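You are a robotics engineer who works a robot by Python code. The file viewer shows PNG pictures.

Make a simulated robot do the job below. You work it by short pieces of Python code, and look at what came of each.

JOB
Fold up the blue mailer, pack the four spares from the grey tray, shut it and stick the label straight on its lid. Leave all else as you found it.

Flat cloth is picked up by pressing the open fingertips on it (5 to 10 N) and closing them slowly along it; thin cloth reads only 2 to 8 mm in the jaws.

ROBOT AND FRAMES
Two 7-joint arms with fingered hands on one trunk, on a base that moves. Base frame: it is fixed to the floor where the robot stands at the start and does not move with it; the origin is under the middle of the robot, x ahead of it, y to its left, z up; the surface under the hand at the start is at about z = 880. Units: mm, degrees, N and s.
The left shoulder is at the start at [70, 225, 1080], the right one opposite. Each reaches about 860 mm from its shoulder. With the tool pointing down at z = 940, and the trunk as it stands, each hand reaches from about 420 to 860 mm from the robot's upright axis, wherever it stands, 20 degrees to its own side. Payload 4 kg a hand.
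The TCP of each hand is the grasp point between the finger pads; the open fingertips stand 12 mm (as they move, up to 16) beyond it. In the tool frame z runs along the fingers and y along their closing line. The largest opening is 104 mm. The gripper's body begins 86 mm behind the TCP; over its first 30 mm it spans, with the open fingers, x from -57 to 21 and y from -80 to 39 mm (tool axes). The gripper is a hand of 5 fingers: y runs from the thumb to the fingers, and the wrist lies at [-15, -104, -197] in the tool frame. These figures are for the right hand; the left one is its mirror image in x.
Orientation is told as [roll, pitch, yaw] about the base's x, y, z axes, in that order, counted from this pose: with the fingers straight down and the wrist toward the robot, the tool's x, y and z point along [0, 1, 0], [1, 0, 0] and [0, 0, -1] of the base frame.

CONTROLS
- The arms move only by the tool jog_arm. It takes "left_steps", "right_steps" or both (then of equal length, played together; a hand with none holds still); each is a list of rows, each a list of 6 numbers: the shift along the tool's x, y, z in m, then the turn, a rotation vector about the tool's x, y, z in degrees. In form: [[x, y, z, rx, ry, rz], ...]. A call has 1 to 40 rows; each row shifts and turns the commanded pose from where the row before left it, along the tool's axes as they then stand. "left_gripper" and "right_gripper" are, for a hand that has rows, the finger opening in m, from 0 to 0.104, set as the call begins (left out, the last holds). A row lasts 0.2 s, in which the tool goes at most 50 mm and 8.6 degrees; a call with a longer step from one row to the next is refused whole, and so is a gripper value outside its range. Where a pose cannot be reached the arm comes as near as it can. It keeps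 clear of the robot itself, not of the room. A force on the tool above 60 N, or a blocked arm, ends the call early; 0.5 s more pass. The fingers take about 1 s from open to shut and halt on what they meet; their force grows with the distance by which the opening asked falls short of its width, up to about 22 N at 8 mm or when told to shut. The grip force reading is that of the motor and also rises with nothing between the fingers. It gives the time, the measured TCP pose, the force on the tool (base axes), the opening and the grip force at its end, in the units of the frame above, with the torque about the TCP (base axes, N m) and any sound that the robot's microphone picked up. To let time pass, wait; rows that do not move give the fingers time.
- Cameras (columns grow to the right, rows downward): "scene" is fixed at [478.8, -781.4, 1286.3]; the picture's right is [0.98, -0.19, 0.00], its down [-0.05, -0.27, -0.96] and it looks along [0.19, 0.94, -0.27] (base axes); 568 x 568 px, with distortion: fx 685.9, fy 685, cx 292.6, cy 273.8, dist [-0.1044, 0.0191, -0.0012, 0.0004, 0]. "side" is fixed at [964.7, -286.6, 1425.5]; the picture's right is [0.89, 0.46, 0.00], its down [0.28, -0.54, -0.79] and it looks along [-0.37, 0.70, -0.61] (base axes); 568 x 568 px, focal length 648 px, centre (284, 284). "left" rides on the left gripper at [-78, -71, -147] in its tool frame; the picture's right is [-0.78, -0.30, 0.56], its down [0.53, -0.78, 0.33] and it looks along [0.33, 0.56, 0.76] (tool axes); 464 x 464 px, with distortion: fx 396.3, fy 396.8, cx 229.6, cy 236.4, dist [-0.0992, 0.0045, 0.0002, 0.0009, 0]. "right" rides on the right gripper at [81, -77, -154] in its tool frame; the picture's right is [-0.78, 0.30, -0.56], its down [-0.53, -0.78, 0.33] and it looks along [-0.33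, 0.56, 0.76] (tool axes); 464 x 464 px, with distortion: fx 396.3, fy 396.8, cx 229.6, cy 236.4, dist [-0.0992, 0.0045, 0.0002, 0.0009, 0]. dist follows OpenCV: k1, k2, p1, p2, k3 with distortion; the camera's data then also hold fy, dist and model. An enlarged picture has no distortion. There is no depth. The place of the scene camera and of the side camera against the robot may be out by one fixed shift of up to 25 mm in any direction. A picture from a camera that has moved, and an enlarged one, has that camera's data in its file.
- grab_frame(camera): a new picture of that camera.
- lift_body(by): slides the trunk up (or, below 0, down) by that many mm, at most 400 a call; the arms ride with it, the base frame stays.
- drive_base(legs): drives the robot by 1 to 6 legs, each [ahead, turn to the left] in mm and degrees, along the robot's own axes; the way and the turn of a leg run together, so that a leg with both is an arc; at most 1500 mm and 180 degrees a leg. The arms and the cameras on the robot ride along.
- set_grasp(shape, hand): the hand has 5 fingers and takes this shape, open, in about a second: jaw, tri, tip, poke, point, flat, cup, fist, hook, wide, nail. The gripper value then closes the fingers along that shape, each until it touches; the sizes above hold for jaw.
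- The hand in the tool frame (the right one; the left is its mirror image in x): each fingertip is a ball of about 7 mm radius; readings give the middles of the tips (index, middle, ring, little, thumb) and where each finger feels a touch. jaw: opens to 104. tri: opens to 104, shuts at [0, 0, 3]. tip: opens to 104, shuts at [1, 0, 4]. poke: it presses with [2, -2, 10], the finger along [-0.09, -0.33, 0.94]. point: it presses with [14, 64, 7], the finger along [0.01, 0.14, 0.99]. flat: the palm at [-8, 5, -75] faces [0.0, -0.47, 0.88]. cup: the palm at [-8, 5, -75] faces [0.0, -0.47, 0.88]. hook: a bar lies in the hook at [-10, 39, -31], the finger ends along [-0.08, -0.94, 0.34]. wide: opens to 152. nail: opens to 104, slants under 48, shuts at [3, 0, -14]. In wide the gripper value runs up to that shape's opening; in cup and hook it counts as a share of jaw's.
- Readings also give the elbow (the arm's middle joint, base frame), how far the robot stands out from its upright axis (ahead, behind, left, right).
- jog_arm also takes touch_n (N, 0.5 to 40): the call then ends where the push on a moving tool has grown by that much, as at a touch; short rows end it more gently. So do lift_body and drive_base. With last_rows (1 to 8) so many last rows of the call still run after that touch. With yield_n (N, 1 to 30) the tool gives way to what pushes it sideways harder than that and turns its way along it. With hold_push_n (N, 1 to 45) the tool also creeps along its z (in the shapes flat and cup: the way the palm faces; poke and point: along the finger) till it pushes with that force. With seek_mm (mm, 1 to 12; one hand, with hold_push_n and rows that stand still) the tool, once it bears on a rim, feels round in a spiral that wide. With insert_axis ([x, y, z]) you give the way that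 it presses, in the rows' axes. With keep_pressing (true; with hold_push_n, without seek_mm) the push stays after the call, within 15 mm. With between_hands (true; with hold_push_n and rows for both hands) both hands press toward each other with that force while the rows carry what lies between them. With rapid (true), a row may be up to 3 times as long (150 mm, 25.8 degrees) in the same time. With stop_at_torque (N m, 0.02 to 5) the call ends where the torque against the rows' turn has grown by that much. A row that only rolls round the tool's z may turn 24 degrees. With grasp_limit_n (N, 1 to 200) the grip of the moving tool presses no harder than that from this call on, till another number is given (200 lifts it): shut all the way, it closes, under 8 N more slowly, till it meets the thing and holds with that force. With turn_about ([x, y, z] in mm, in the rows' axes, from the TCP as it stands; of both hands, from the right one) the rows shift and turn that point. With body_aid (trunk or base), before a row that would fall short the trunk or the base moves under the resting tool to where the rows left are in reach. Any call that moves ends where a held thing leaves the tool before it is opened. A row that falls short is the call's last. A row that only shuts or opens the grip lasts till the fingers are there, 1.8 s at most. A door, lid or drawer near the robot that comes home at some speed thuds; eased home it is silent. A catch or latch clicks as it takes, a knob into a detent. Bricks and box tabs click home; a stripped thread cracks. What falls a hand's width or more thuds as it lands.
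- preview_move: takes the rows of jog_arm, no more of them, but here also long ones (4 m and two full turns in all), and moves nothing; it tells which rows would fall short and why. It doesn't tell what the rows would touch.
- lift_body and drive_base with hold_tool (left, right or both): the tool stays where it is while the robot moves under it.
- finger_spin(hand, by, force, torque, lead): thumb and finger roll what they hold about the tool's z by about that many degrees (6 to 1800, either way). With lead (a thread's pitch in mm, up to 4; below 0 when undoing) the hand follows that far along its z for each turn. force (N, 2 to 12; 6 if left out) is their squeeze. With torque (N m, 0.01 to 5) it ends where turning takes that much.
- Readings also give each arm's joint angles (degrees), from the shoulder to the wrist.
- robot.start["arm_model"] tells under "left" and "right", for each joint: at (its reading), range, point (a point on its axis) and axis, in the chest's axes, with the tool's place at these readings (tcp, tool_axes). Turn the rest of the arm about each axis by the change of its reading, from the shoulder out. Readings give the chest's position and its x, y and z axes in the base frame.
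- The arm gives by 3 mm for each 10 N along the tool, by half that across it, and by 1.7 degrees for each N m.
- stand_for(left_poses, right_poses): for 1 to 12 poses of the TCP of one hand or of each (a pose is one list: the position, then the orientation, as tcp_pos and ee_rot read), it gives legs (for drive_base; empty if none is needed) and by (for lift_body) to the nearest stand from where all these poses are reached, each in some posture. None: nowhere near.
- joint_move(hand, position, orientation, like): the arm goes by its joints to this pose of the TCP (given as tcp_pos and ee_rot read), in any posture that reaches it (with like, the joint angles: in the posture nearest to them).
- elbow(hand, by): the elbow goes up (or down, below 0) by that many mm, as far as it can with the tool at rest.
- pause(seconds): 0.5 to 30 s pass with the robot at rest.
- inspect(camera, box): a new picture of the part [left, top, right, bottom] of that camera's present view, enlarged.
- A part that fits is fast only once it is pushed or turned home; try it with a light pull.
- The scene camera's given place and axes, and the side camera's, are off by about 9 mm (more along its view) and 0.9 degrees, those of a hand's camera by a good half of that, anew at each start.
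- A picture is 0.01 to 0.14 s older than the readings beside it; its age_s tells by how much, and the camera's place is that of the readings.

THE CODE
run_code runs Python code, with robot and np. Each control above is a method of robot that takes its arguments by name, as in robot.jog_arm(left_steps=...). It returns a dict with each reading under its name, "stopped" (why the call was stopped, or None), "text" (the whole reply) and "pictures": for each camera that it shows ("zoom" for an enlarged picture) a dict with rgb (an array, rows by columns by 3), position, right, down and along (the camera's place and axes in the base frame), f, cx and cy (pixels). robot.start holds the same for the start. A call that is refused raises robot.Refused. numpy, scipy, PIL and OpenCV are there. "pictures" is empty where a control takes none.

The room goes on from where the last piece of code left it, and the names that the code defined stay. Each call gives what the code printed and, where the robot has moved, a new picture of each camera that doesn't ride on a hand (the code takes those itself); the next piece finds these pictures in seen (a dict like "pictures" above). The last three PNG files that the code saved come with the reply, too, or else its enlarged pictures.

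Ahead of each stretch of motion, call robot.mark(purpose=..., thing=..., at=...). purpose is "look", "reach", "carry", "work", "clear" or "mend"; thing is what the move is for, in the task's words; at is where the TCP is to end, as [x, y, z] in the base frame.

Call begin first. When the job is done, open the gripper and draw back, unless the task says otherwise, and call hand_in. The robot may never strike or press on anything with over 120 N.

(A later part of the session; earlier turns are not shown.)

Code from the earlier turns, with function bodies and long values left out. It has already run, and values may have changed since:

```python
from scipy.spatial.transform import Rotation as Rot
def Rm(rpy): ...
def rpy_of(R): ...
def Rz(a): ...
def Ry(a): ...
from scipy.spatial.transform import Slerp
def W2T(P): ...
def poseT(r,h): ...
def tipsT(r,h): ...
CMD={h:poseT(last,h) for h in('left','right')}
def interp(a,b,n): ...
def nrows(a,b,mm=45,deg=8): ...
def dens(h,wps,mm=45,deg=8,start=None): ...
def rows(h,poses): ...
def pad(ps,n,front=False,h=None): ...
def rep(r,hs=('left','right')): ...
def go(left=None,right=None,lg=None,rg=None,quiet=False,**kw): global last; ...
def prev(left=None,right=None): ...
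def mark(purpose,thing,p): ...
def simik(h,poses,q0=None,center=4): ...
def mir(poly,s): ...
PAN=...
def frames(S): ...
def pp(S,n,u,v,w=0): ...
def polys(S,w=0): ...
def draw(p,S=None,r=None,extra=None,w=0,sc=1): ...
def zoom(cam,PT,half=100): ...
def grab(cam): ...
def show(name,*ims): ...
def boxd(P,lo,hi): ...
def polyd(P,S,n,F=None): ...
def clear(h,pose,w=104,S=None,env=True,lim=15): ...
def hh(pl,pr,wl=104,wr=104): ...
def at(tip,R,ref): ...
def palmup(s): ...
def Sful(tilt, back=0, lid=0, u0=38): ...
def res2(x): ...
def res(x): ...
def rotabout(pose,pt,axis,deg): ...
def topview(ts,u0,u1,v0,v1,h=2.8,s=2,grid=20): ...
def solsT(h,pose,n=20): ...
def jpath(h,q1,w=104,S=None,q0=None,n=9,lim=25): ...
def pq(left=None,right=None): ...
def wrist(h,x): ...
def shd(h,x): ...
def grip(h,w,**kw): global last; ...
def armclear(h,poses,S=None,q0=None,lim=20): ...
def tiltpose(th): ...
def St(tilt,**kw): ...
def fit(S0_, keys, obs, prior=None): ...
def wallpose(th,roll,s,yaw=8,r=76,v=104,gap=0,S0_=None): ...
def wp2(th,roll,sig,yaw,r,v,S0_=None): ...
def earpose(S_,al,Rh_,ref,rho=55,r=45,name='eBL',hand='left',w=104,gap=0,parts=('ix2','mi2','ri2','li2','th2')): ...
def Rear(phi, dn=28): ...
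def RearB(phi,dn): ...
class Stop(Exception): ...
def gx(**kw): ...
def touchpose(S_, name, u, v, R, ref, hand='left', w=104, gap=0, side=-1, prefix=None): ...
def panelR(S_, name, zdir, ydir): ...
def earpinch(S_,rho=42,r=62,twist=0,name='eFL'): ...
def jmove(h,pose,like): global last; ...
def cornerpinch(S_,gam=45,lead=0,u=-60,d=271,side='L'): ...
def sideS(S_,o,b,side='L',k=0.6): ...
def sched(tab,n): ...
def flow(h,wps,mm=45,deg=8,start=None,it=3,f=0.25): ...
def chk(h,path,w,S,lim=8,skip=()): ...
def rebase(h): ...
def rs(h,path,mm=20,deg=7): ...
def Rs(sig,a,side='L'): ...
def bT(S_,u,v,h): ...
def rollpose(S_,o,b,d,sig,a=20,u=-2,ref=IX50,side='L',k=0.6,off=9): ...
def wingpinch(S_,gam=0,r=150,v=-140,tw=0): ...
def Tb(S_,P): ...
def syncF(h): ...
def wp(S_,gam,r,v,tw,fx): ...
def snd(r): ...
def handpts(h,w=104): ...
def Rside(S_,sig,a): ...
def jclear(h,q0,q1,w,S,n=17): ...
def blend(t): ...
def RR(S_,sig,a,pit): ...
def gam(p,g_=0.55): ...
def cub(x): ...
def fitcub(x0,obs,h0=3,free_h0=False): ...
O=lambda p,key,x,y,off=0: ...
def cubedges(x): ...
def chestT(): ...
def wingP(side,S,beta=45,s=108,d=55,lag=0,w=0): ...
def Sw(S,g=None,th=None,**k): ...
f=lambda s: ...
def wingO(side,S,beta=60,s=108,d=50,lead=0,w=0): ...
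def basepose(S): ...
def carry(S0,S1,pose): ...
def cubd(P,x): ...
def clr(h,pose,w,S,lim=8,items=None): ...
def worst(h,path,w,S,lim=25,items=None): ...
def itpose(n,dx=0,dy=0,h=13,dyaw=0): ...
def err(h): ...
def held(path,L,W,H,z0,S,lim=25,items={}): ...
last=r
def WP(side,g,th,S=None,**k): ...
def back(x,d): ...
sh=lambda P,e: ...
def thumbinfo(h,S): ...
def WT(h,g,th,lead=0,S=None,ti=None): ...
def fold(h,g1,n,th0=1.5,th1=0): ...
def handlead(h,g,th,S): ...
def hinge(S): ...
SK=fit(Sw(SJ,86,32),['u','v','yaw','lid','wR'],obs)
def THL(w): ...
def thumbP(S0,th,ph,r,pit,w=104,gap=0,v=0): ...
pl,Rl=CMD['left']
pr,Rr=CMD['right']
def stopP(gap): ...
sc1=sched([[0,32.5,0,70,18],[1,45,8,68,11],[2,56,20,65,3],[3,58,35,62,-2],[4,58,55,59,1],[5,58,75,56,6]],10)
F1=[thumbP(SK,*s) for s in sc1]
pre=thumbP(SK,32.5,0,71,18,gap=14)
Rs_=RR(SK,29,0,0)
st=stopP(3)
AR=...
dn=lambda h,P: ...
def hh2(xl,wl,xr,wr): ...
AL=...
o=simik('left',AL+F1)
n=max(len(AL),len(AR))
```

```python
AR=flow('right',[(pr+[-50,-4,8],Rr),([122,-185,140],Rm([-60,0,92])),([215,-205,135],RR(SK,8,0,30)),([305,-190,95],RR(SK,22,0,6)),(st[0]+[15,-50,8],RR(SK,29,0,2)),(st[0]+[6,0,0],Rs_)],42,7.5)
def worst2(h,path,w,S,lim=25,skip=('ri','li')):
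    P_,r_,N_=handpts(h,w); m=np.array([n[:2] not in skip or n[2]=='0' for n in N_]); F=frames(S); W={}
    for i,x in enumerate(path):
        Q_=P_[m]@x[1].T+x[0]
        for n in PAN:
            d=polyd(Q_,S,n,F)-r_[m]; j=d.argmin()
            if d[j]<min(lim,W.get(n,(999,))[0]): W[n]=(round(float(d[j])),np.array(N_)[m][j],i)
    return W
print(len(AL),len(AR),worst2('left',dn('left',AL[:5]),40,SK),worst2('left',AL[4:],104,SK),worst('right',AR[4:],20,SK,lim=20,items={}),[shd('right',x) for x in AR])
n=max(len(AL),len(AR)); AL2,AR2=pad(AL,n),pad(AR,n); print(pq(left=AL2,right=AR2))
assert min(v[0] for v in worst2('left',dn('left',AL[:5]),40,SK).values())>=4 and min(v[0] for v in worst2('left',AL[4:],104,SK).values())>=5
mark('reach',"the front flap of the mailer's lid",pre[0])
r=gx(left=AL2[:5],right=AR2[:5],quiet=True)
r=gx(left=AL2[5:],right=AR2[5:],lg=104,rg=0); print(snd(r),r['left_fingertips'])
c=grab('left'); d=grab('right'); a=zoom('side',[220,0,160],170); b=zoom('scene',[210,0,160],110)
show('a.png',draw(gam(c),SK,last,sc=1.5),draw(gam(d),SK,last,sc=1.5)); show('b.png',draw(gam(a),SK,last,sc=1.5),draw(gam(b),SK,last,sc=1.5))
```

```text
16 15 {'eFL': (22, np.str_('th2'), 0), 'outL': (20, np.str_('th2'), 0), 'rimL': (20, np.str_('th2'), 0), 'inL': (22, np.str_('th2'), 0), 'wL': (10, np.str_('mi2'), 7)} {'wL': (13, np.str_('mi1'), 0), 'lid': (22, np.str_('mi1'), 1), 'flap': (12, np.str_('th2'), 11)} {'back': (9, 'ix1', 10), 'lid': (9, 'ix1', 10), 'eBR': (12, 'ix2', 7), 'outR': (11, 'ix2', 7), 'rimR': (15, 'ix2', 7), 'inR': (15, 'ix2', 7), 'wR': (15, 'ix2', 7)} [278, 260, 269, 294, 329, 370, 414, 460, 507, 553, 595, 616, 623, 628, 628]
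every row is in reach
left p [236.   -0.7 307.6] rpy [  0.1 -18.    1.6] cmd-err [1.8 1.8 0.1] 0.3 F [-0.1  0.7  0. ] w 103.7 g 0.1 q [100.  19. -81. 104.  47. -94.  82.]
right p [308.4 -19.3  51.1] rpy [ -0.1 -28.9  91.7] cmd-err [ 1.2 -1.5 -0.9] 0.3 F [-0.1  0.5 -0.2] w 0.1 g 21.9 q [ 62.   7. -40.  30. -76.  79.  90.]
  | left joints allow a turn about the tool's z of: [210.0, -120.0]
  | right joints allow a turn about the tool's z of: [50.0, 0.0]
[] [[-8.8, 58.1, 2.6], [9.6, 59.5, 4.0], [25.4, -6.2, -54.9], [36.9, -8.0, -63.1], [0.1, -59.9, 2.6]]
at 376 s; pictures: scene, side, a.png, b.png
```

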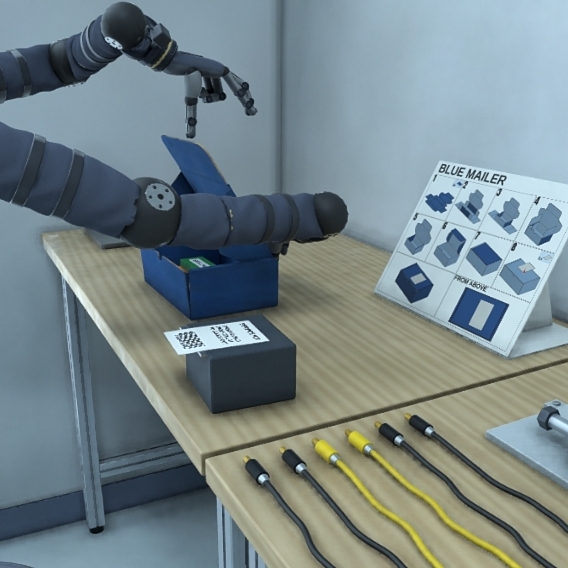

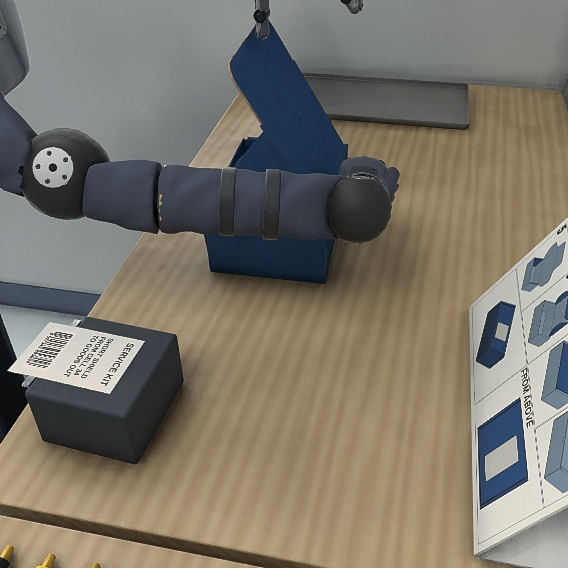

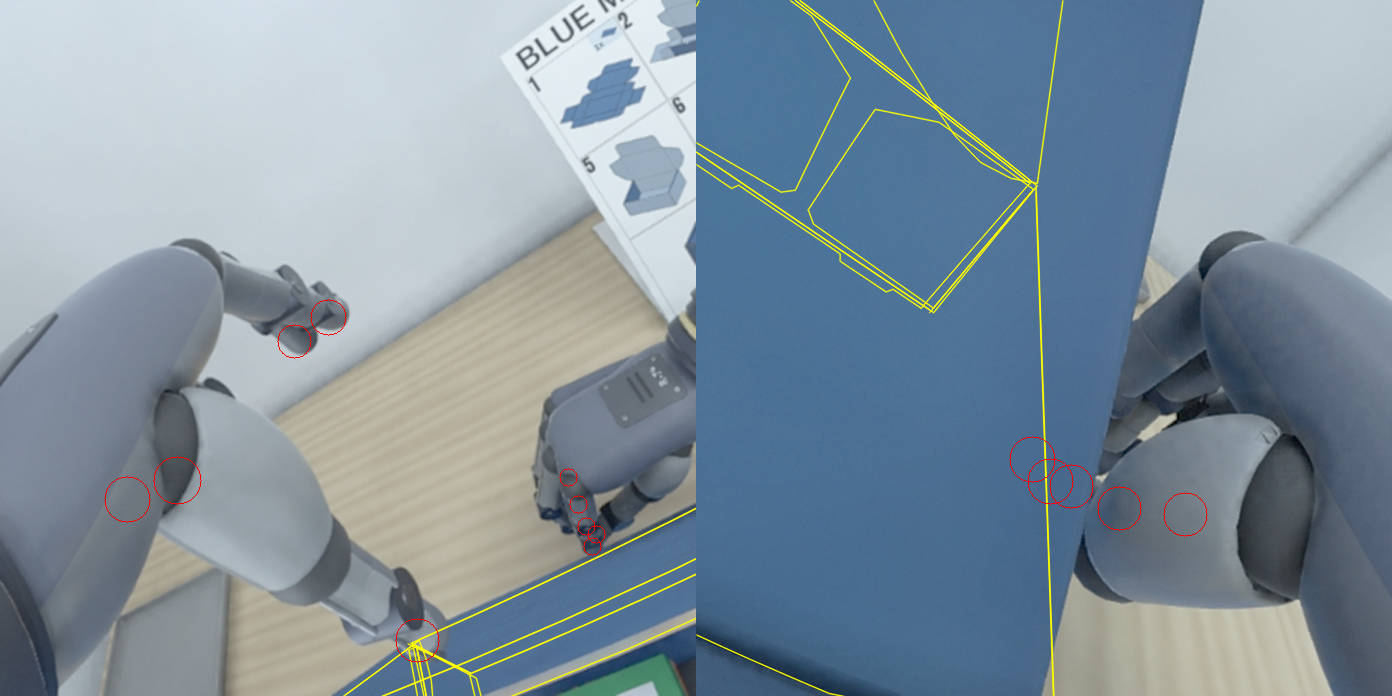

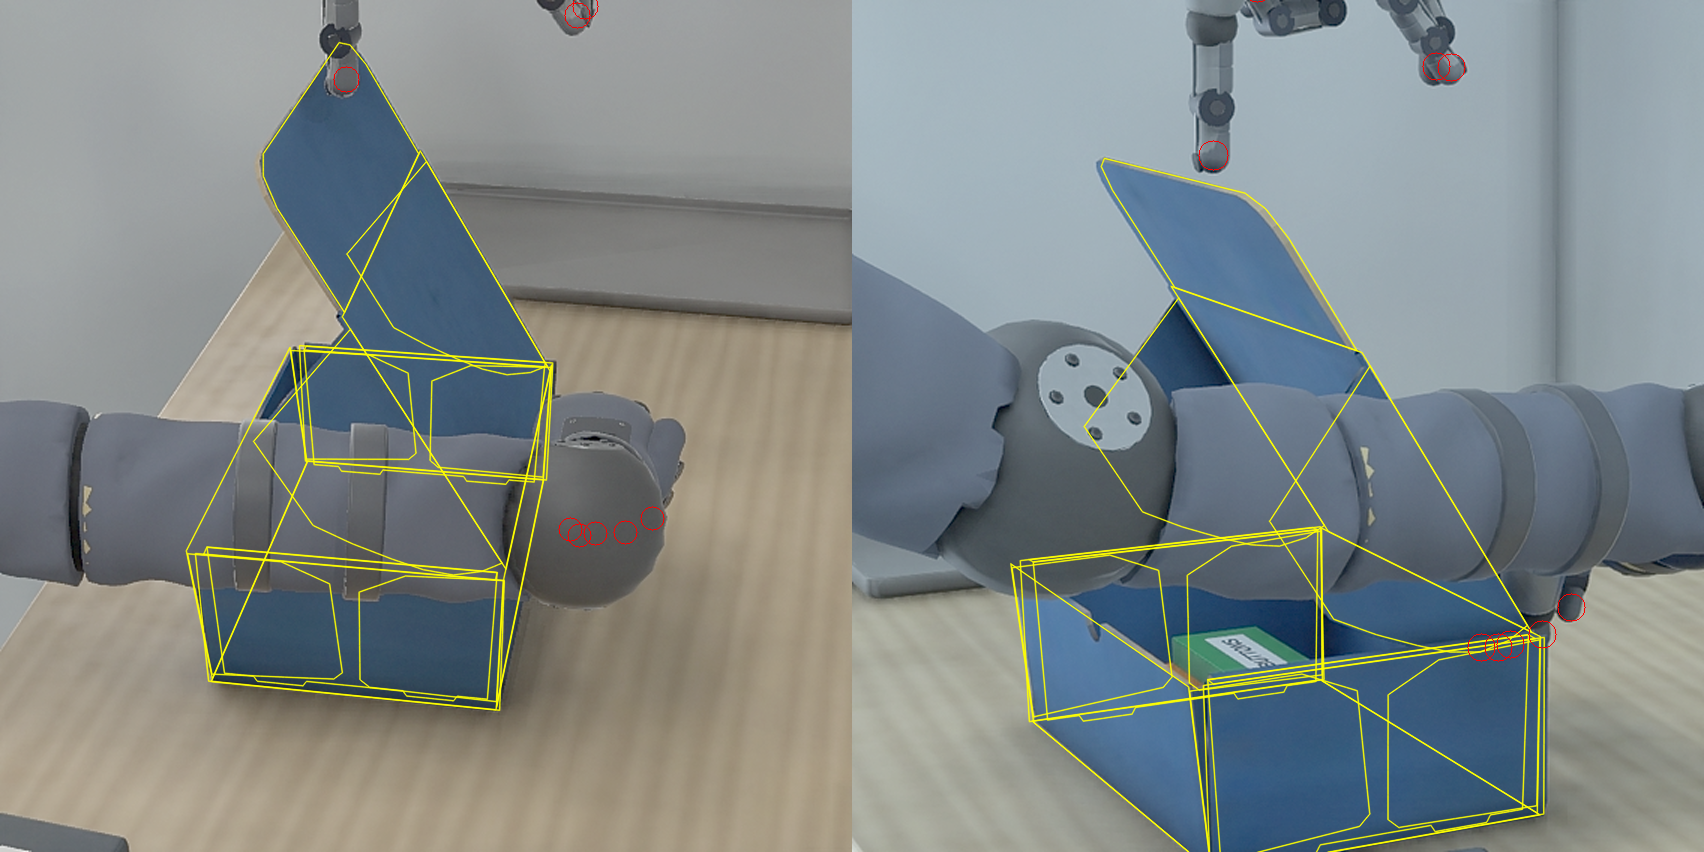

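```python
print(W2T(last['right_elbow']).round())
def THL(w): return np.array([0.3,-(w/2+7.5),2.8])
eL=err('left'); eR=err('right')
F1=[thumbP(SK,*s) for s in sc1]; F1=[(x[0]-eL*0.7,x[1]) for x in F1]
st1=stopP(1.5); st1=(st1[0]-eR,st1[1])
PLs=rs('left',F1[:7],30,8); print(len(PLs))
mark('work',"the front flap of the mailer's lid: fold it in",F1[-1][0])
r=gx(left=PLs,right=[(st1[0]+[3,0,0],st1[1]),st1]); print(snd(r))
S=Sw(SK,None,58,flap=35)
c=grab('left'); a=zoom('side',[160,0,160],110); b=zoom('scene',[160,0,160],80)
show('b.png',draw(gam(a),S,last,sc=1.5),draw(gam(b),S,last,sc=1.5)); show('a.png',draw(gam(c),S,last,sc=1.7))
```

```text
[  24. -256.  210.]
6
left p [148.2  -5.1 174.4] rpy [-0.1  2.1  1.7] cmd-err [2.2 1.4 0.1] 0.3 F [-0.5  0.4  1.5] w 98.9 g 0.1 q [ 88.  20. -84. 112.  55. -97.  90.]
right p [299.2 -16.4  51.6] rpy [ -0.2 -29.1  91.7] cmd-err [ 0.7 -0.  -1.3] 0.4 F [ 0.7 -0.2 -0.3] w 0.1 g 22.1 q [ 60.   9. -40.  36. -76.  78.  93.]
  | left_touch: [-, -, -, -, [-4.2, -65.6, 7.9]]
  | left joints allow a turn about the tool's z of: [230.0, -100.0]
  | right joints allow a turn about the tool's z of: [50.0, -10.0]
[]
at 379 s; pictures: scene, side, b.png, a.png
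```

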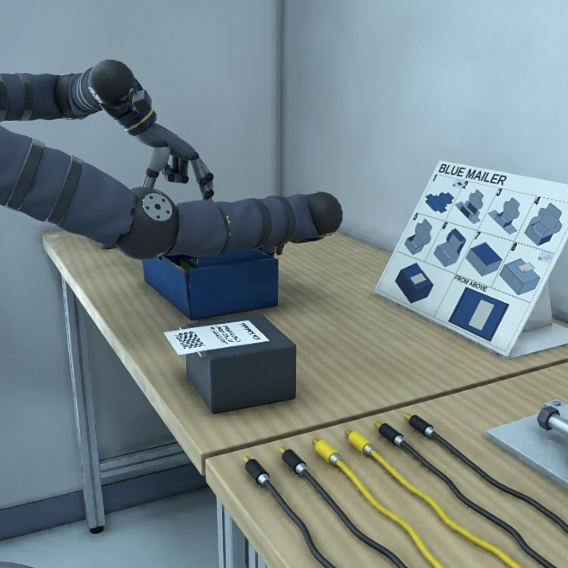

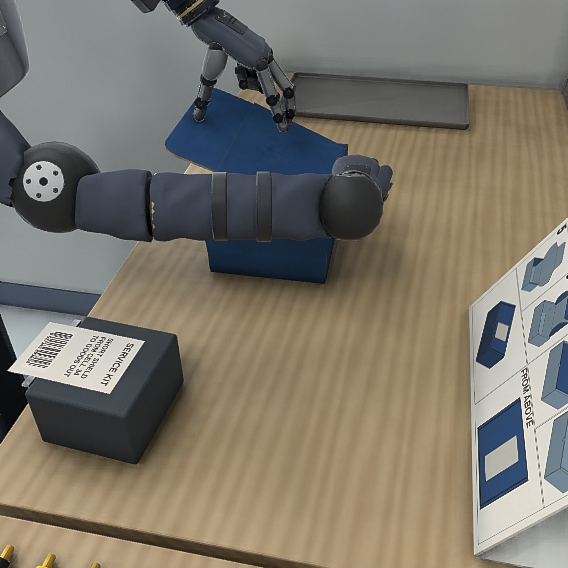

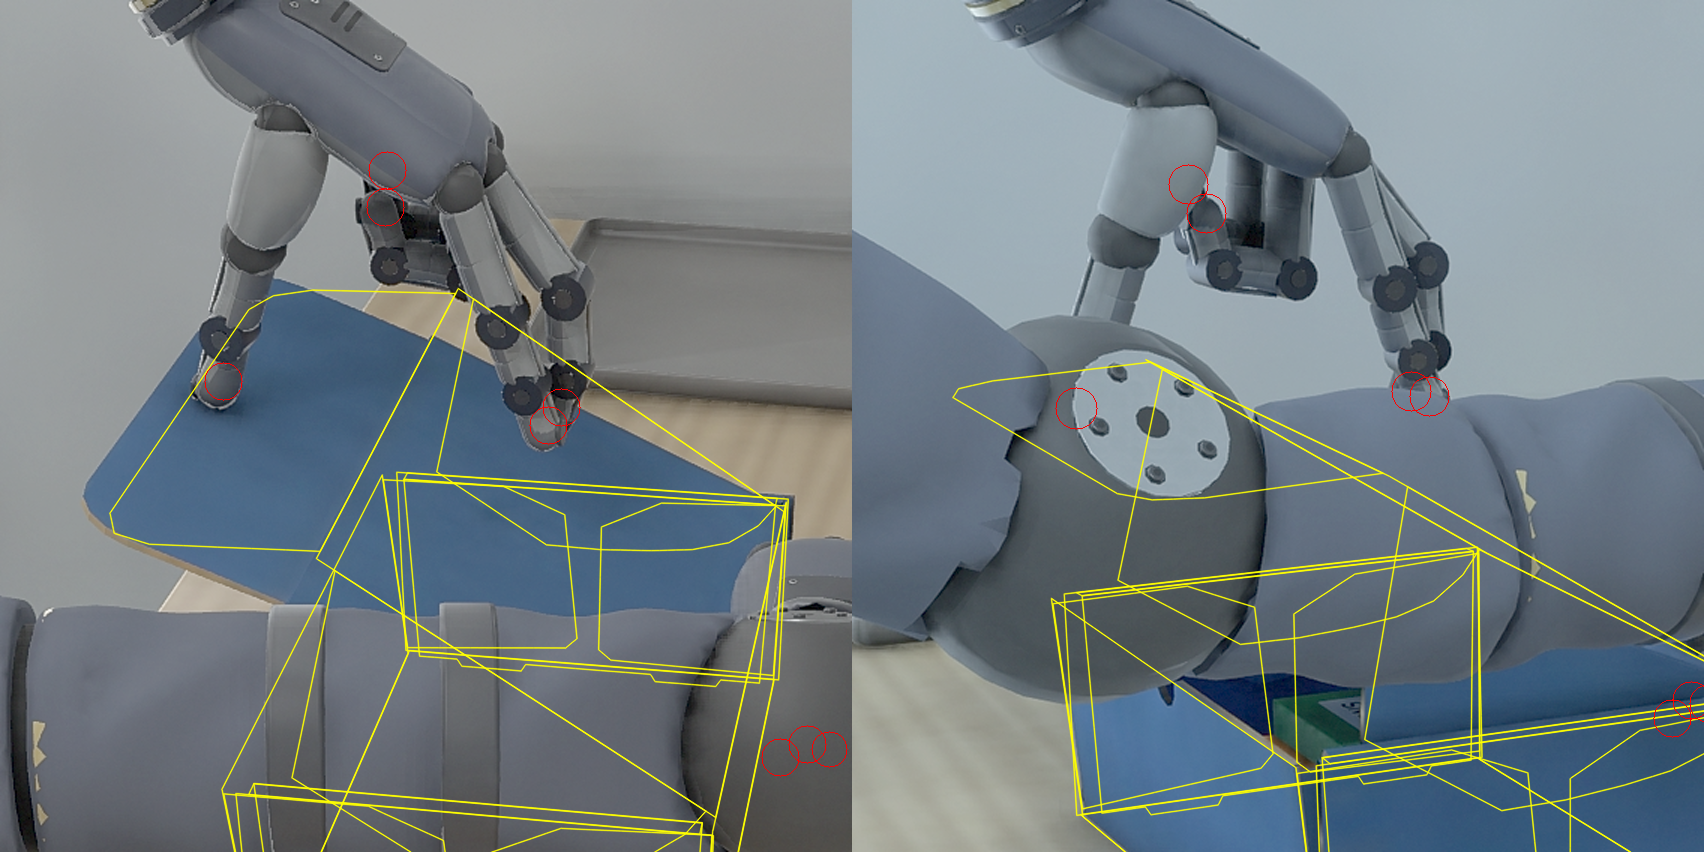

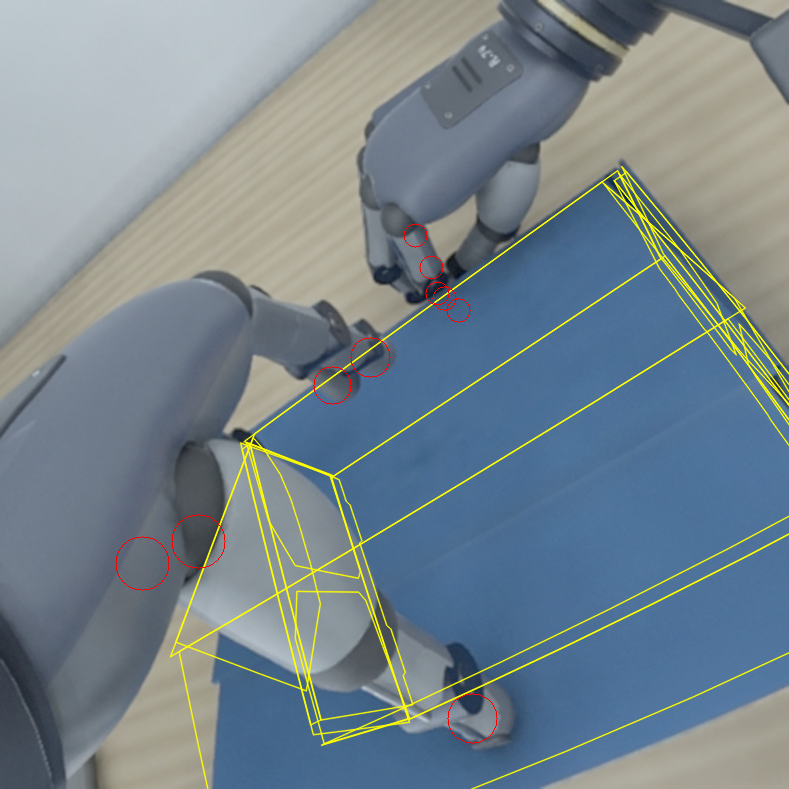

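```python
p0,R0=CMD['left']
P=[(p0+[2,0,12],Rz(SK['yaw'])@Ry(-4)@Rm([0,0,0])),(p0+[0,0,32],Rz(SK['yaw'])@Ry(-11)@Rm([0,0,0]))]
mark('mend',"the front flap of the mailer's lid: take it in a pinch",[100,0,190])
r=gx(left=P); print(snd(r))
S=Sw(SK,None,68,flap=2)
c=grab('left'); a=zoom('side',[160,0,160],110)
show('b.png',draw(gam(a),S,last,sc=1.5),draw(gam(c),S,last,sc=1.7))
```

```text
left p [147.3  -6.1 207.9] rpy [  0.  -10.9   1.8] cmd-err [1.3 0.4 1.6] 0.2 F [ 0.4 -0.   0.5] w 98.1 g 0.0 q [  92.   19.  -86.  120.   46. -101.   96.]
  | left_touch: [-, -, -, -, [-4.2, -67.5, 7.4]]
  | left joints allow a turn about the tool's z of: [250.0, -80.0]
[]
at 379 s; pictures: scene, side, b.png
```

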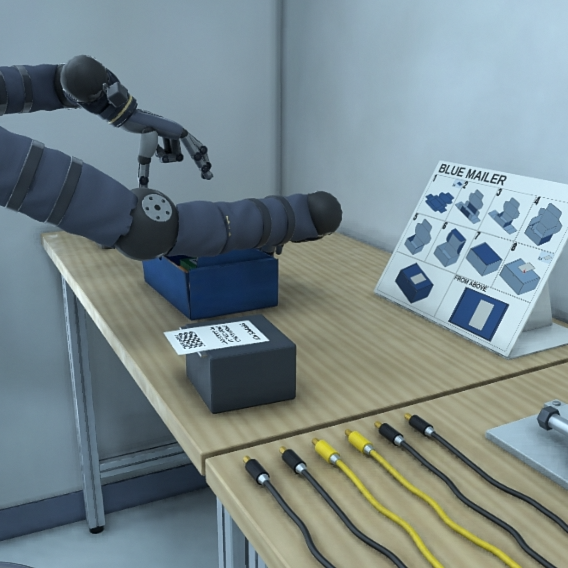

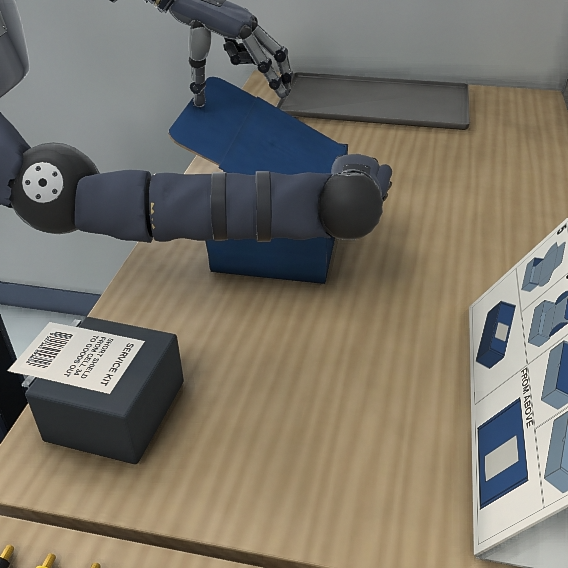

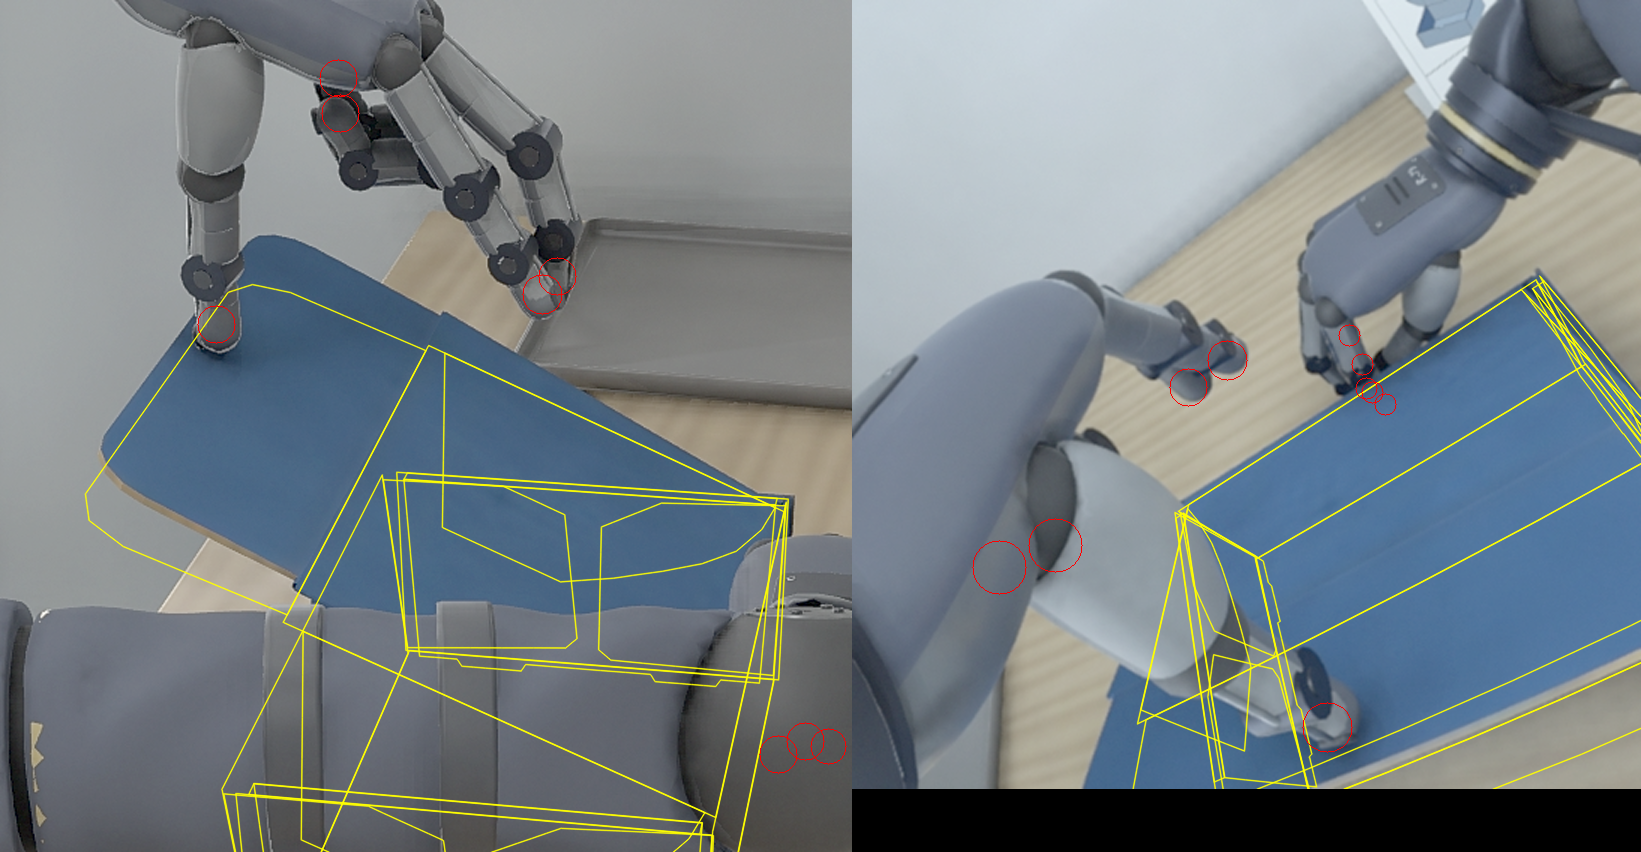

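```python
hp_,ha_=hinge(SK)
def polar(R_,psi,v=0): return bT(SK,79.4-R_*np.sin(np.radians(psi)),v,83.8+R_*np.cos(np.radians(psi)))
def Rp_(pit): return Rz(SK['yaw'])@Ry(-pit)@Rm([0,0,0])
th=tipsT(last,'left')[4]; q_=Tb(SK,th); print(np.hypot(q_[0]-79.4,q_[2]-83.8),np.degrees(np.arctan2(79.4-q_[0],q_[2]-83.8)))
W_=[at(polar(226,46,-8),Rp_(20),THL(104)),at(polar(246,43,-18),Rp_(28),THL(104)),at(polar(250,52,-26),Rp_(38),THL(104)),at(polar(246,62,-28),Rp_(47),THL(104))]
P=flow('left',W_,25,7); print(len(P),[shd('left',x) for x in P],pq(left=P)); simik('left',P)
for th_ in(42,48,54): print(th_,worst2('left',P[3:],104,Sw(SK,None,th_,flap=1)))
print([hh2(x,104,CMD['right'],0) for x in P[::3]])
```

```text
220.10370464252753 59.58869843854149
7 [358, 360, 358, 343, 321, 306, 299] every row is in reach
left ik maxerr 0.0 min margin 3 end q [ 122.   -8. -118.  132.   42. -112.  144.] min elbow h 402
42 {'flap': (14, np.str_('th2'), 0)}
48 {'flap': (10, np.str_('th2'), 0)}
54 {'flap': (13, np.str_('th2'), 2)}
[(115, 'ix2', 'p10'), (175, 'th2', 'cam0'), (165, 'ix2', 'cam0')]
at 379 s; pictures: scene, side
```

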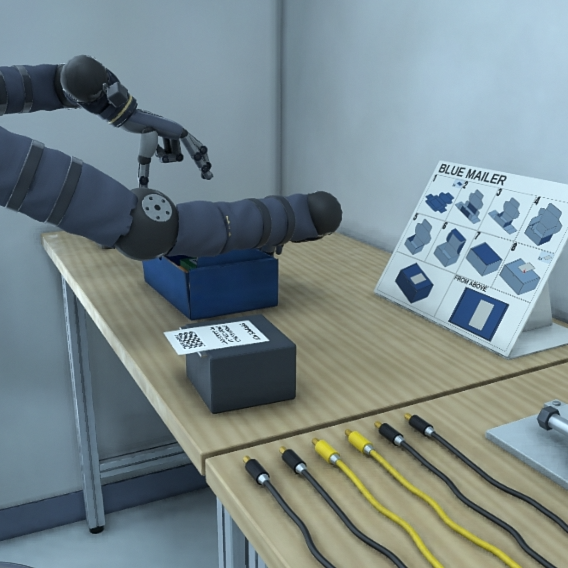

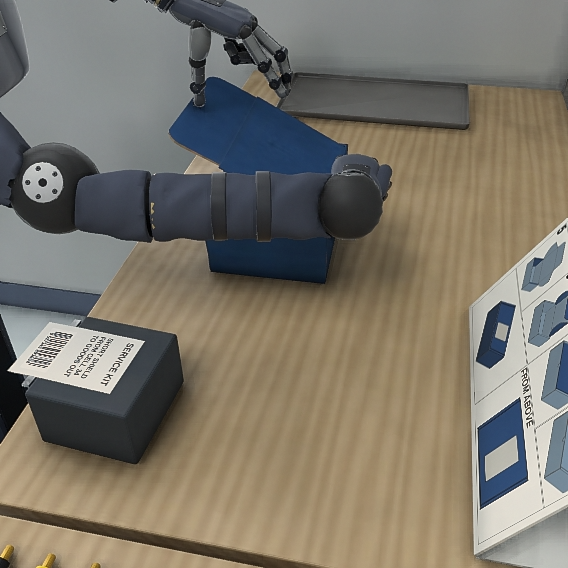

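```python
def Rq(pit,tw=0): return Rp_(pit)@Ry(tw)   # tw: turn about the closing line
def flapP(th,ph,r,pit,v,tw=0,S0=None): return (pp(Sw(S0 or SK,None,th,flap=ph),'flap',313.87+r,v,0),Rq(pit,tw))
def plan(v,tw):
    W_=[at(polar(226,46,-8+v*0.2),Rq(20,tw*0.3),THL(104)),at(polar(246,43,v*0.6),Rq(28,tw*0.6),THL(104)),at(polar(250,52,v*0.9),Rq(38,tw*0.9),THL(104)),at(polar(246,62,v),Rq(47,tw),THL(104))]
    A=flow('left',W_,25,7); G=[flapP(48,0,60,50,v,tw),flapP(48,0,46,52,v,tw)]
    F=[flapP(th,ph,46,pit,v,tw) for th,ph,pit in[(47,1,60),(46,3,68),(45,8,76),(44,18,83),(43,32,87),(42,48,89),(42,62,90),(42,75,90)]]
    return A,G,F
for v in(-30,0,30):
    for tw in(-30,0,30):
        A,G,F=plan(v,tw); P=A+G+F
        import io,contextlib
        with contextlib.redirect_stdout(io.StringIO()): o=simik('left',P)
        print(v,tw,'wr',wrist('left',G[-1]).round(),'minshd',min(shd('left',x) for x in P),'err',round(max(x[1] for x in o),1),'marg',round(min(x[2] for x in o)),o[-1][0].round(),pq(left=P)[:110])
```

```text
-30 -30 wr [-62.  70. 238.] minshd 247 err 0.0 marg 2 [ 44.  30. -93. 110. -92. -71. 119.] every row is in reach
-30 0 wr [-86. -28. 259.] minshd 301 err 123.4 marg 0 [ 117.  -23. -147.  117.   25. -115.  159.] left hand would fall short: row 11, 12, 13, 14, 15, 16, 17 (row 11: the arm would meet the robot's body; short
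-30 30 wr [ -68. -128.  248.] minshd 367 err 165.3 marg 0 [ 117.  -23. -139.  108.   46. -115.  149.] left hand would fall short: row 8, 9, 10, 11, 12, 13, 14, 15, 16, 17, 18 (row 8: the arm would meet the robot'
0 -30 wr [-63. 100. 238.] minshd 228 err 9.9 marg 0 [ 39.  36. -88. 113. -96. -67. 122.] left hand would fall short: row 8 (row 8: joint 4 at its end (1 is at the shoulder); short by 23.0 mm and 5.0 
0 0 wr [-87.   2. 259.] minshd 276 err 126.2 marg 0 [ 120.  -23. -147.  121.   31. -115.  164.] left hand would fall short: row 11, 12, 13, 14, 15, 16, 17 (row 11: the arm would meet the robot's body; short
0 30 wr [-69. -98. 248.] minshd 365 err 157.8 marg 0 [ 119.  -23. -142.  112.   51. -115.  155.] left hand would fall short: row 8, 9, 10, 11, 12, 13, 14, 15, 16, 17, 18 (row 8: the arm would meet the robot'
30 -30 wr [-64. 130. 238.] minshd 213 err 28.5 marg 0 [  20.   37.  -65.  115. -108.  -52.  129.] left hand would fall short: row 7, 8 (row 7: joint 4 at its end (1 is at the shoulder); short by 18.0 mm and 5
30 0 wr [-88.  32. 259.] minshd 252 err 130.7 marg 0 [ 123.  -23. -147.  126.   38. -115.  172.] left hand would fall short: row 11, 12, 13, 14, 15, 16, 17 (row 11: joint 6 at its end (1 is at the shoulder);
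30 30 wr [-70. -68. 248.] minshd 346 err 150.1 marg 0 [ 120.  -23. -145.  115.   54. -115.  161.] left hand would fall short: row 8, 9, 10, 11, 12, 13, 14, 15, 16, 17, 18 (row 8: the arm would meet the robot'
at 379 s; pictures: scene, side
```

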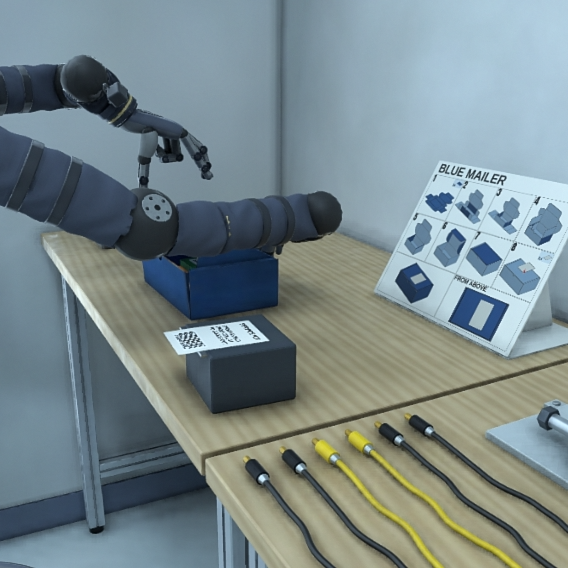

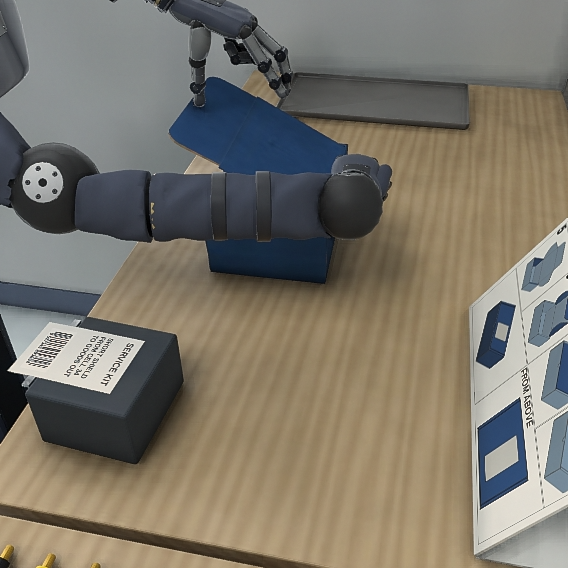

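```python
THR=lambda w:np.array([-0.3,-(w/2+7.5),2.8])
def Rsup(c,a,b=0):
    c_,a_=np.radians(c),np.radians(a); z=np.array([np.sin(c_)*np.cos(a_),np.cos(c_)*np.cos(a_),-np.sin(a_)]); y=np.array([-np.cos(c_),np.sin(c_),0])
    return Rz(SK['yaw'])@np.c_[np.cross(y,z),y,z]@Rz(b)
def supP(th,ph,r,gap=0,depth=32,R=None,w=104):
    return at(pp(Sw(SK,None,th,flap=ph),'flap',313.87+r,-106+depth,8.4+gap),R,THR(w))
# current lid angle from the side camera
k=1.5; SL=fit(Sw(SK,None,62,flap=1),['lid','flap'],[(a,'lid',313.9,110.9,443/k,312/k),(a,'lid',313.9,-110.9,295/k,586/k),(a,'flap',389.9,-85.6,101/k,440/k)])
for c_,a_ in[(0,0),(10,0),(-10,0),(0,-6)]:
    R_=Rsup(c_,a_); print('c,a',c_,a_)
    for th,ph,r_ in[(61,0,17),(60,25,20),(58,50,26),(58,76,34)]:
        x=supP(th,ph,r_,R=R_); S=Sw(SK,None,th,flap=ph,wL=88,wR=88); xl=thumbP(SK,th,ph,66-ph*0.13,0,v=-38)
        print('  ',th,ph,clr('right',x,104,S,lim=14,items={}),hh2(xl,104,x,104),shd('right',x))
```

```text
{'lid': 62.2, 'flap': 3.0} res 1.5
c,a 0 0
   61 0 {'lid': (10, 'th2'), 'flap': (0, 'th1')} (49, 'th2', 'th2') 489
   60 25 {'lid': (13, 'th2'), 'flap': (-3, 'th1')} (44, 'th2', 'th2') 491
   58 50 {'flap': (-6, 'th1')} (37, 'th2', 'th2') 493
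   58 76 {'flap': (-9, 'th1'), 'wR': (13, 'th1')} (30, 'th2', 'th2') 502
c,a 10 0
   61 0 {'lid': (10, 'th2'), 'flap': (0, 'th2')} (49, 'th2', 'th2') 457
   60 25 {'lid': (13, 'th2'), 'flap': (-2, 'th1')} (44, 'th2', 'th2') 459
   58 50 {'flap': (-7, 'th1')} (37, 'th2', 'th2') 462
   58 76 {'flap': (-12, 'th1')} (30, 'th2', 'th2') 471
c,a -10 0
   61 0 {'lid': (8, 'th1'), 'flap': (-3, 'th1')} (49, 'th2', 'th2') 519
   60 25 {'lid': (11, 'th1'), 'flap': (-3, 'th1')} (44, 'th2', 'th2') 521
   58 50 {'flap': (-4, 'th1'), 'wR': (14, 'th1')} (38, 'th2', 'th2') 524
   58 76 {'flap': (-5, 'th1'), 'wR': (7, 'th1')} (30, 'th2', 'th2') 532
c,a 0 -6
   61 0 {'lid': (10, 'th2'), 'flap': (0, 'th2')} (49, 'th2', 'th2') 497
   60 25 {'lid': (13, 'th2'), 'flap': (0, 'th2')} (44, 'th2', 'th2') 499
   58 50 {'flap': (-3, 'th1')} (37, 'th2', 'th2') 502
   58 76 {'flap': (-6, 'th1'), 'wR': (13, 'th1')} (30, 'th2', 'th2') 510
at 379 s; pictures: none, as the robot has not moved
```

```python
RS=Rsup(4,-3)
def supT(th,ph,r,depth,pen=0):
    S=Sw(SK,None,th,flap=ph); F=frames(S); P_,r_,N_=handpts('right',104); m=np.array([n[:2]=='th' for n in N_]); g=0
    for _ in range(4):
        x=supP(th,ph,r,g,depth,RS); d=(polyd(P_[m]@x[1].T+x[0],S,'flap',F)-r_[m]).min(); g+=-d-pen
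    return supP(th,ph,r,g,depth,RS)
S62=Sw(SK,None,62.2,flap=3,wL=88,wR=88)
pr,Rr=CMD['right']; ins0=supP(62.2,3,19,9,-22,RS); ins1=supP(62.2,3,18,7,32,RS)
mixR=lambda t:Slerp([0,1],Rot.from_matrix([Rr,RS]))(t).as_matrix()
AR=flow('right',[(pr+[16,-70,22],mixR(0.08)),([285,-205,115],mixR(0.35)),([150,-215,150],mixR(0.85)),ins0],42,8.2)
IR=rs('right',[ins1],22,8)
print(len(AR),worst('right',dn('right',AR[:4]),0,S62,lim=25,items={}),worst('right',AR[3:]+IR,104,S62,lim=25,items={}),[shd('right',x) for x in AR])
o=simik('right',AR+IR); print([round(x[2]) for x in o],armclear('right',AR+IR,S62,lim=60))
xl=CMD['left']; tl=poseT(last,'left')[0]-xl[0]
xL1=(xl[0]+Rz(SK['yaw'])@[0,-32,0],xl[1])
print([hh2(xL1,104,x,104) for x in (AR+IR)[-6:]])
ALs=[xl]*(len(AR)-4)+rs('left',[xL1],8.1,8)
print(pq(left=pad(ALs,len(AR)+len(IR)),right=AR+IR))
scF=sched([[0,62,3,66,11,18,32],[1,61.5,14,65,5,19,32],[2,60,35,62,0,22,29],[3,58.5,56,59,-1,27,24],[4,58,76,56,2,33,18]],8)
FLs=[thumbP(SK,s[0],s[1],s[2],s[3],v=-36) for s in scF]; FRs=[supT(s[0],s[1],s[4],s[5]) for s in scF]
for s,x,y in zip(scF,FLs,FRs):
    S=Sw(SK,None,s[0],flap=s[1],wL=88,wR=88); print(s.round(),worst2('left',[x],104,S,lim=16),clr('right',y,104,S,lim=16,items={}),hh2(x,104,y,104))
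simik('left',[xL1]+FLs)
```

```text
14 {'back': (2, 'ix1', 0), 'lid': (2, 'ix1', 0), 'eBR': (6, 'ix2', 11), 'outR': (5, 'ix2', 11), 'rimR': (9, 'ix2', 11), 'inR': (10, 'ix2', 10), 'wR': (9, 'ix2', 10)} {'disp': (-28, 'cam0', 9), 'label': (3, 'cam0', 9), 'lid': (-16, 'th0', 13), 'flap': (-11, 'mi0', 17), 'table': (19, 'th2', 11), 'base': (18, 'th2', 11), 'back': (-12, 'th0', 11), 'eBR': (5, 'th0', 14), 'outR': (3, 'th0', 15), 'rimR': (-1, 'th0', 14), 'inR': (-1, 'th0', 14), 'wR': (-16, 'th0', 14), 'eFR': (16, 'th0', 18)} [624, 627, 627, 627, 624, 618, 611, 603, 593, 581, 566, 544, 516, 489]
right ik maxerr 0.0 min margin 9 end q [ 47.  47. -62.  90. -25.  87.  -8.] min elbow h 194
[32, 28, 23, 18, 15, 12, 11, 10, 9, 9, 9, 11, 15, 20, 44, 49, 52, 52, 51, 49, 46, 44, 41, 38, 35, 32, 30, 28] {'disp': (35, 24), 'label': (38, 24)}
[(13, 'th2', 'ri1'), (4, 'th2', 'li2'), (17, 'th2', 'ri2'), (37, 'th2', 'ri2'), (58, 'th2', 'ri2'), (52, 'th2', 'th2')]
every row is in reach
[62.  3. 66. 11. 18. 32.] {'flap': (0, np.str_('th2'), 0)} {'lid': (11, 'th2'), 'flap': (0, 'th2')} (50, 'th2', 'th2')
[62.  7. 66.  8. 18. 32.] {'flap': (0, np.str_('th2'), 0)} {'lid': (11, 'th2'), 'flap': (0, 'th2')} (49, 'th2', 'th2')
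[62. 14. 65.  5. 19. 32.] {'flap': (0, np.str_('th2'), 0)} {'lid': (12, 'th2'), 'flap': (0, 'th2')} (48, 'th2', 'th2')
[61. 24. 64.  2. 20. 31.] {'flap': (0, np.str_('th2'), 0)} {'lid': (14, 'th2'), 'flap': (0, 'th1')} (47, 'th2', 'th2')
[60. 35. 62.  0. 22. 29.] {'flap': (0, np.str_('th2'), 0)} {'lid': (16, 'th2'), 'flap': (0, 'th1')} (46, 'th2', 'th2')
[59. 46. 60. -1. 24. 27.] {'lid': (14, np.str_('mi2'), 0), 'flap': (0, np.str_('th2'), 0)} {'flap': (0, 'th1')} (45, 'th2', 'th2')
[58. 56. 59. -1. 27. 24.] {'lid': (8, np.str_('mi2'), 0), 'flap': (0, np.str_('th2'), 0)} {'flap': (0, 'th1'), 'wR': (16, 'th1')} (45, 'th2', 'th2')
[58. 66. 58. -0. 30. 21.] {'lid': (5, np.str_('mi2'), 0), 'flap': (0, np.str_('th2'), 0)} {'flap': (0, 'th1'), 'wR': (12, 'th1')} (45, 'th2', 'th2')
[58. 76. 56.  2. 33. 18.] {'lid': (5, np.str_('mi2'), 0), 'flap': (0, np.str_('th2'), 0)} {'flap': (0, 'th1'), 'wR': (8, 'th1')} (46, 'th2', 'th2')
left ik maxerr 0.0 min margin 16 end q [ 100.   12. -103.  107.   57.  -83.  103.] min elbow h 392
at 379 s; pictures: scene, side
```

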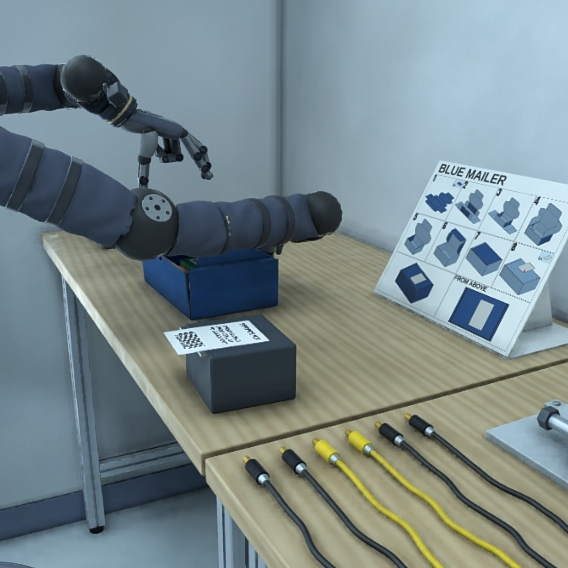

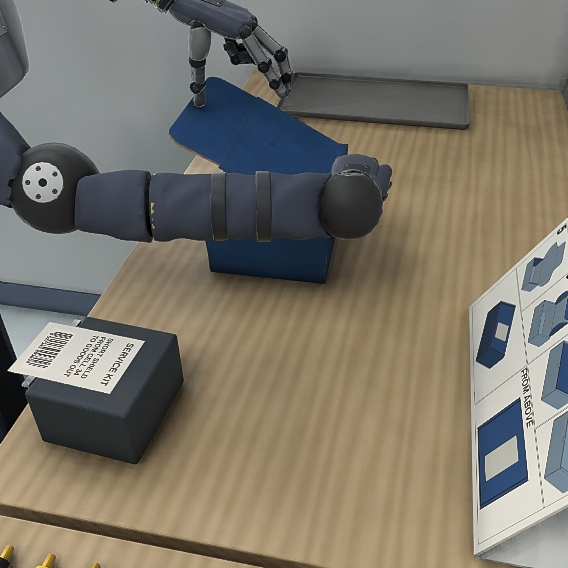

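```python
AR=flow('right',[(pr+[18,-62,48],mixR(0.06)),([282,-205,140],mixR(0.35)),([150,-215,160],mixR(0.85)),ins0],42,8.2)
IR=flow('right',[ins1],22,8,start=ins0,it=0)
print(len(AR),len(IR),worst('right',dn('right',AR[:5]),0,S62,lim=25,items={}),worst('right',AR[4:]+IR,104,S62,lim=30,items={}),[shd('right',x) for x in AR])
o=simik('right',AR+IR+FRs); print([round(x[2]) for x in o],armclear('right',AR+IR+FRs,S62,lim=60))
print([hh2(xL1,104,x,104) for x in (AR+IR)[-8:]])
ALs=[xl]*(len(AR)-4)+rs('left',[xL1],8.1,8)
print(len(ALs),pq(left=pad(ALs,len(AR)+len(IR))+FLs,right=AR+IR+FRs))
```

```text
15 3 {'back': (3, 'ix1', 0), 'lid': (3, 'ix1', 0), 'eBR': (24, 'th0', 0), 'outR': (23, 'th2', 11), 'rimR': (23, 'th0', 0), 'inR': (23, 'th0', 0), 'wR': (19, 'th0', 0)} {'disp': (-26, 'cam0', 9), 'label': (2, 'cam0', 9), 'lid': (15, 'th2', 13), 'flap': (7, 'th2', 12), 'wR': (20, 'th2', 11)} [621, 622, 619, 619, 617, 613, 608, 601, 593, 585, 574, 560, 539, 514, 489]
right ik maxerr 0.0 min margin 10 end q [ 53.  47. -72.  84. -21.  90. -14.] min elbow h 200
[34, 30, 26, 21, 18, 15, 14, 12, 11, 10, 10, 10, 12, 16, 20, 23, 25, 28, 28, 28, 28, 28, 28, 27, 27, 26, 25] {'disp': (26, 26), 'label': (31, 26)}
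[(138, 'th2', 'mi2'), (132, 'th2', 'mi2'), (123, 'th2', 'mi2'), (112, 'th2', 'mi2'), (94, 'th2', 'th2'), (79, 'th2', 'th2'), (65, 'th2', 'th2'), (52, 'th2', 'th2')]
15 every row is in reach
at 379 s; pictures: scene, side
```

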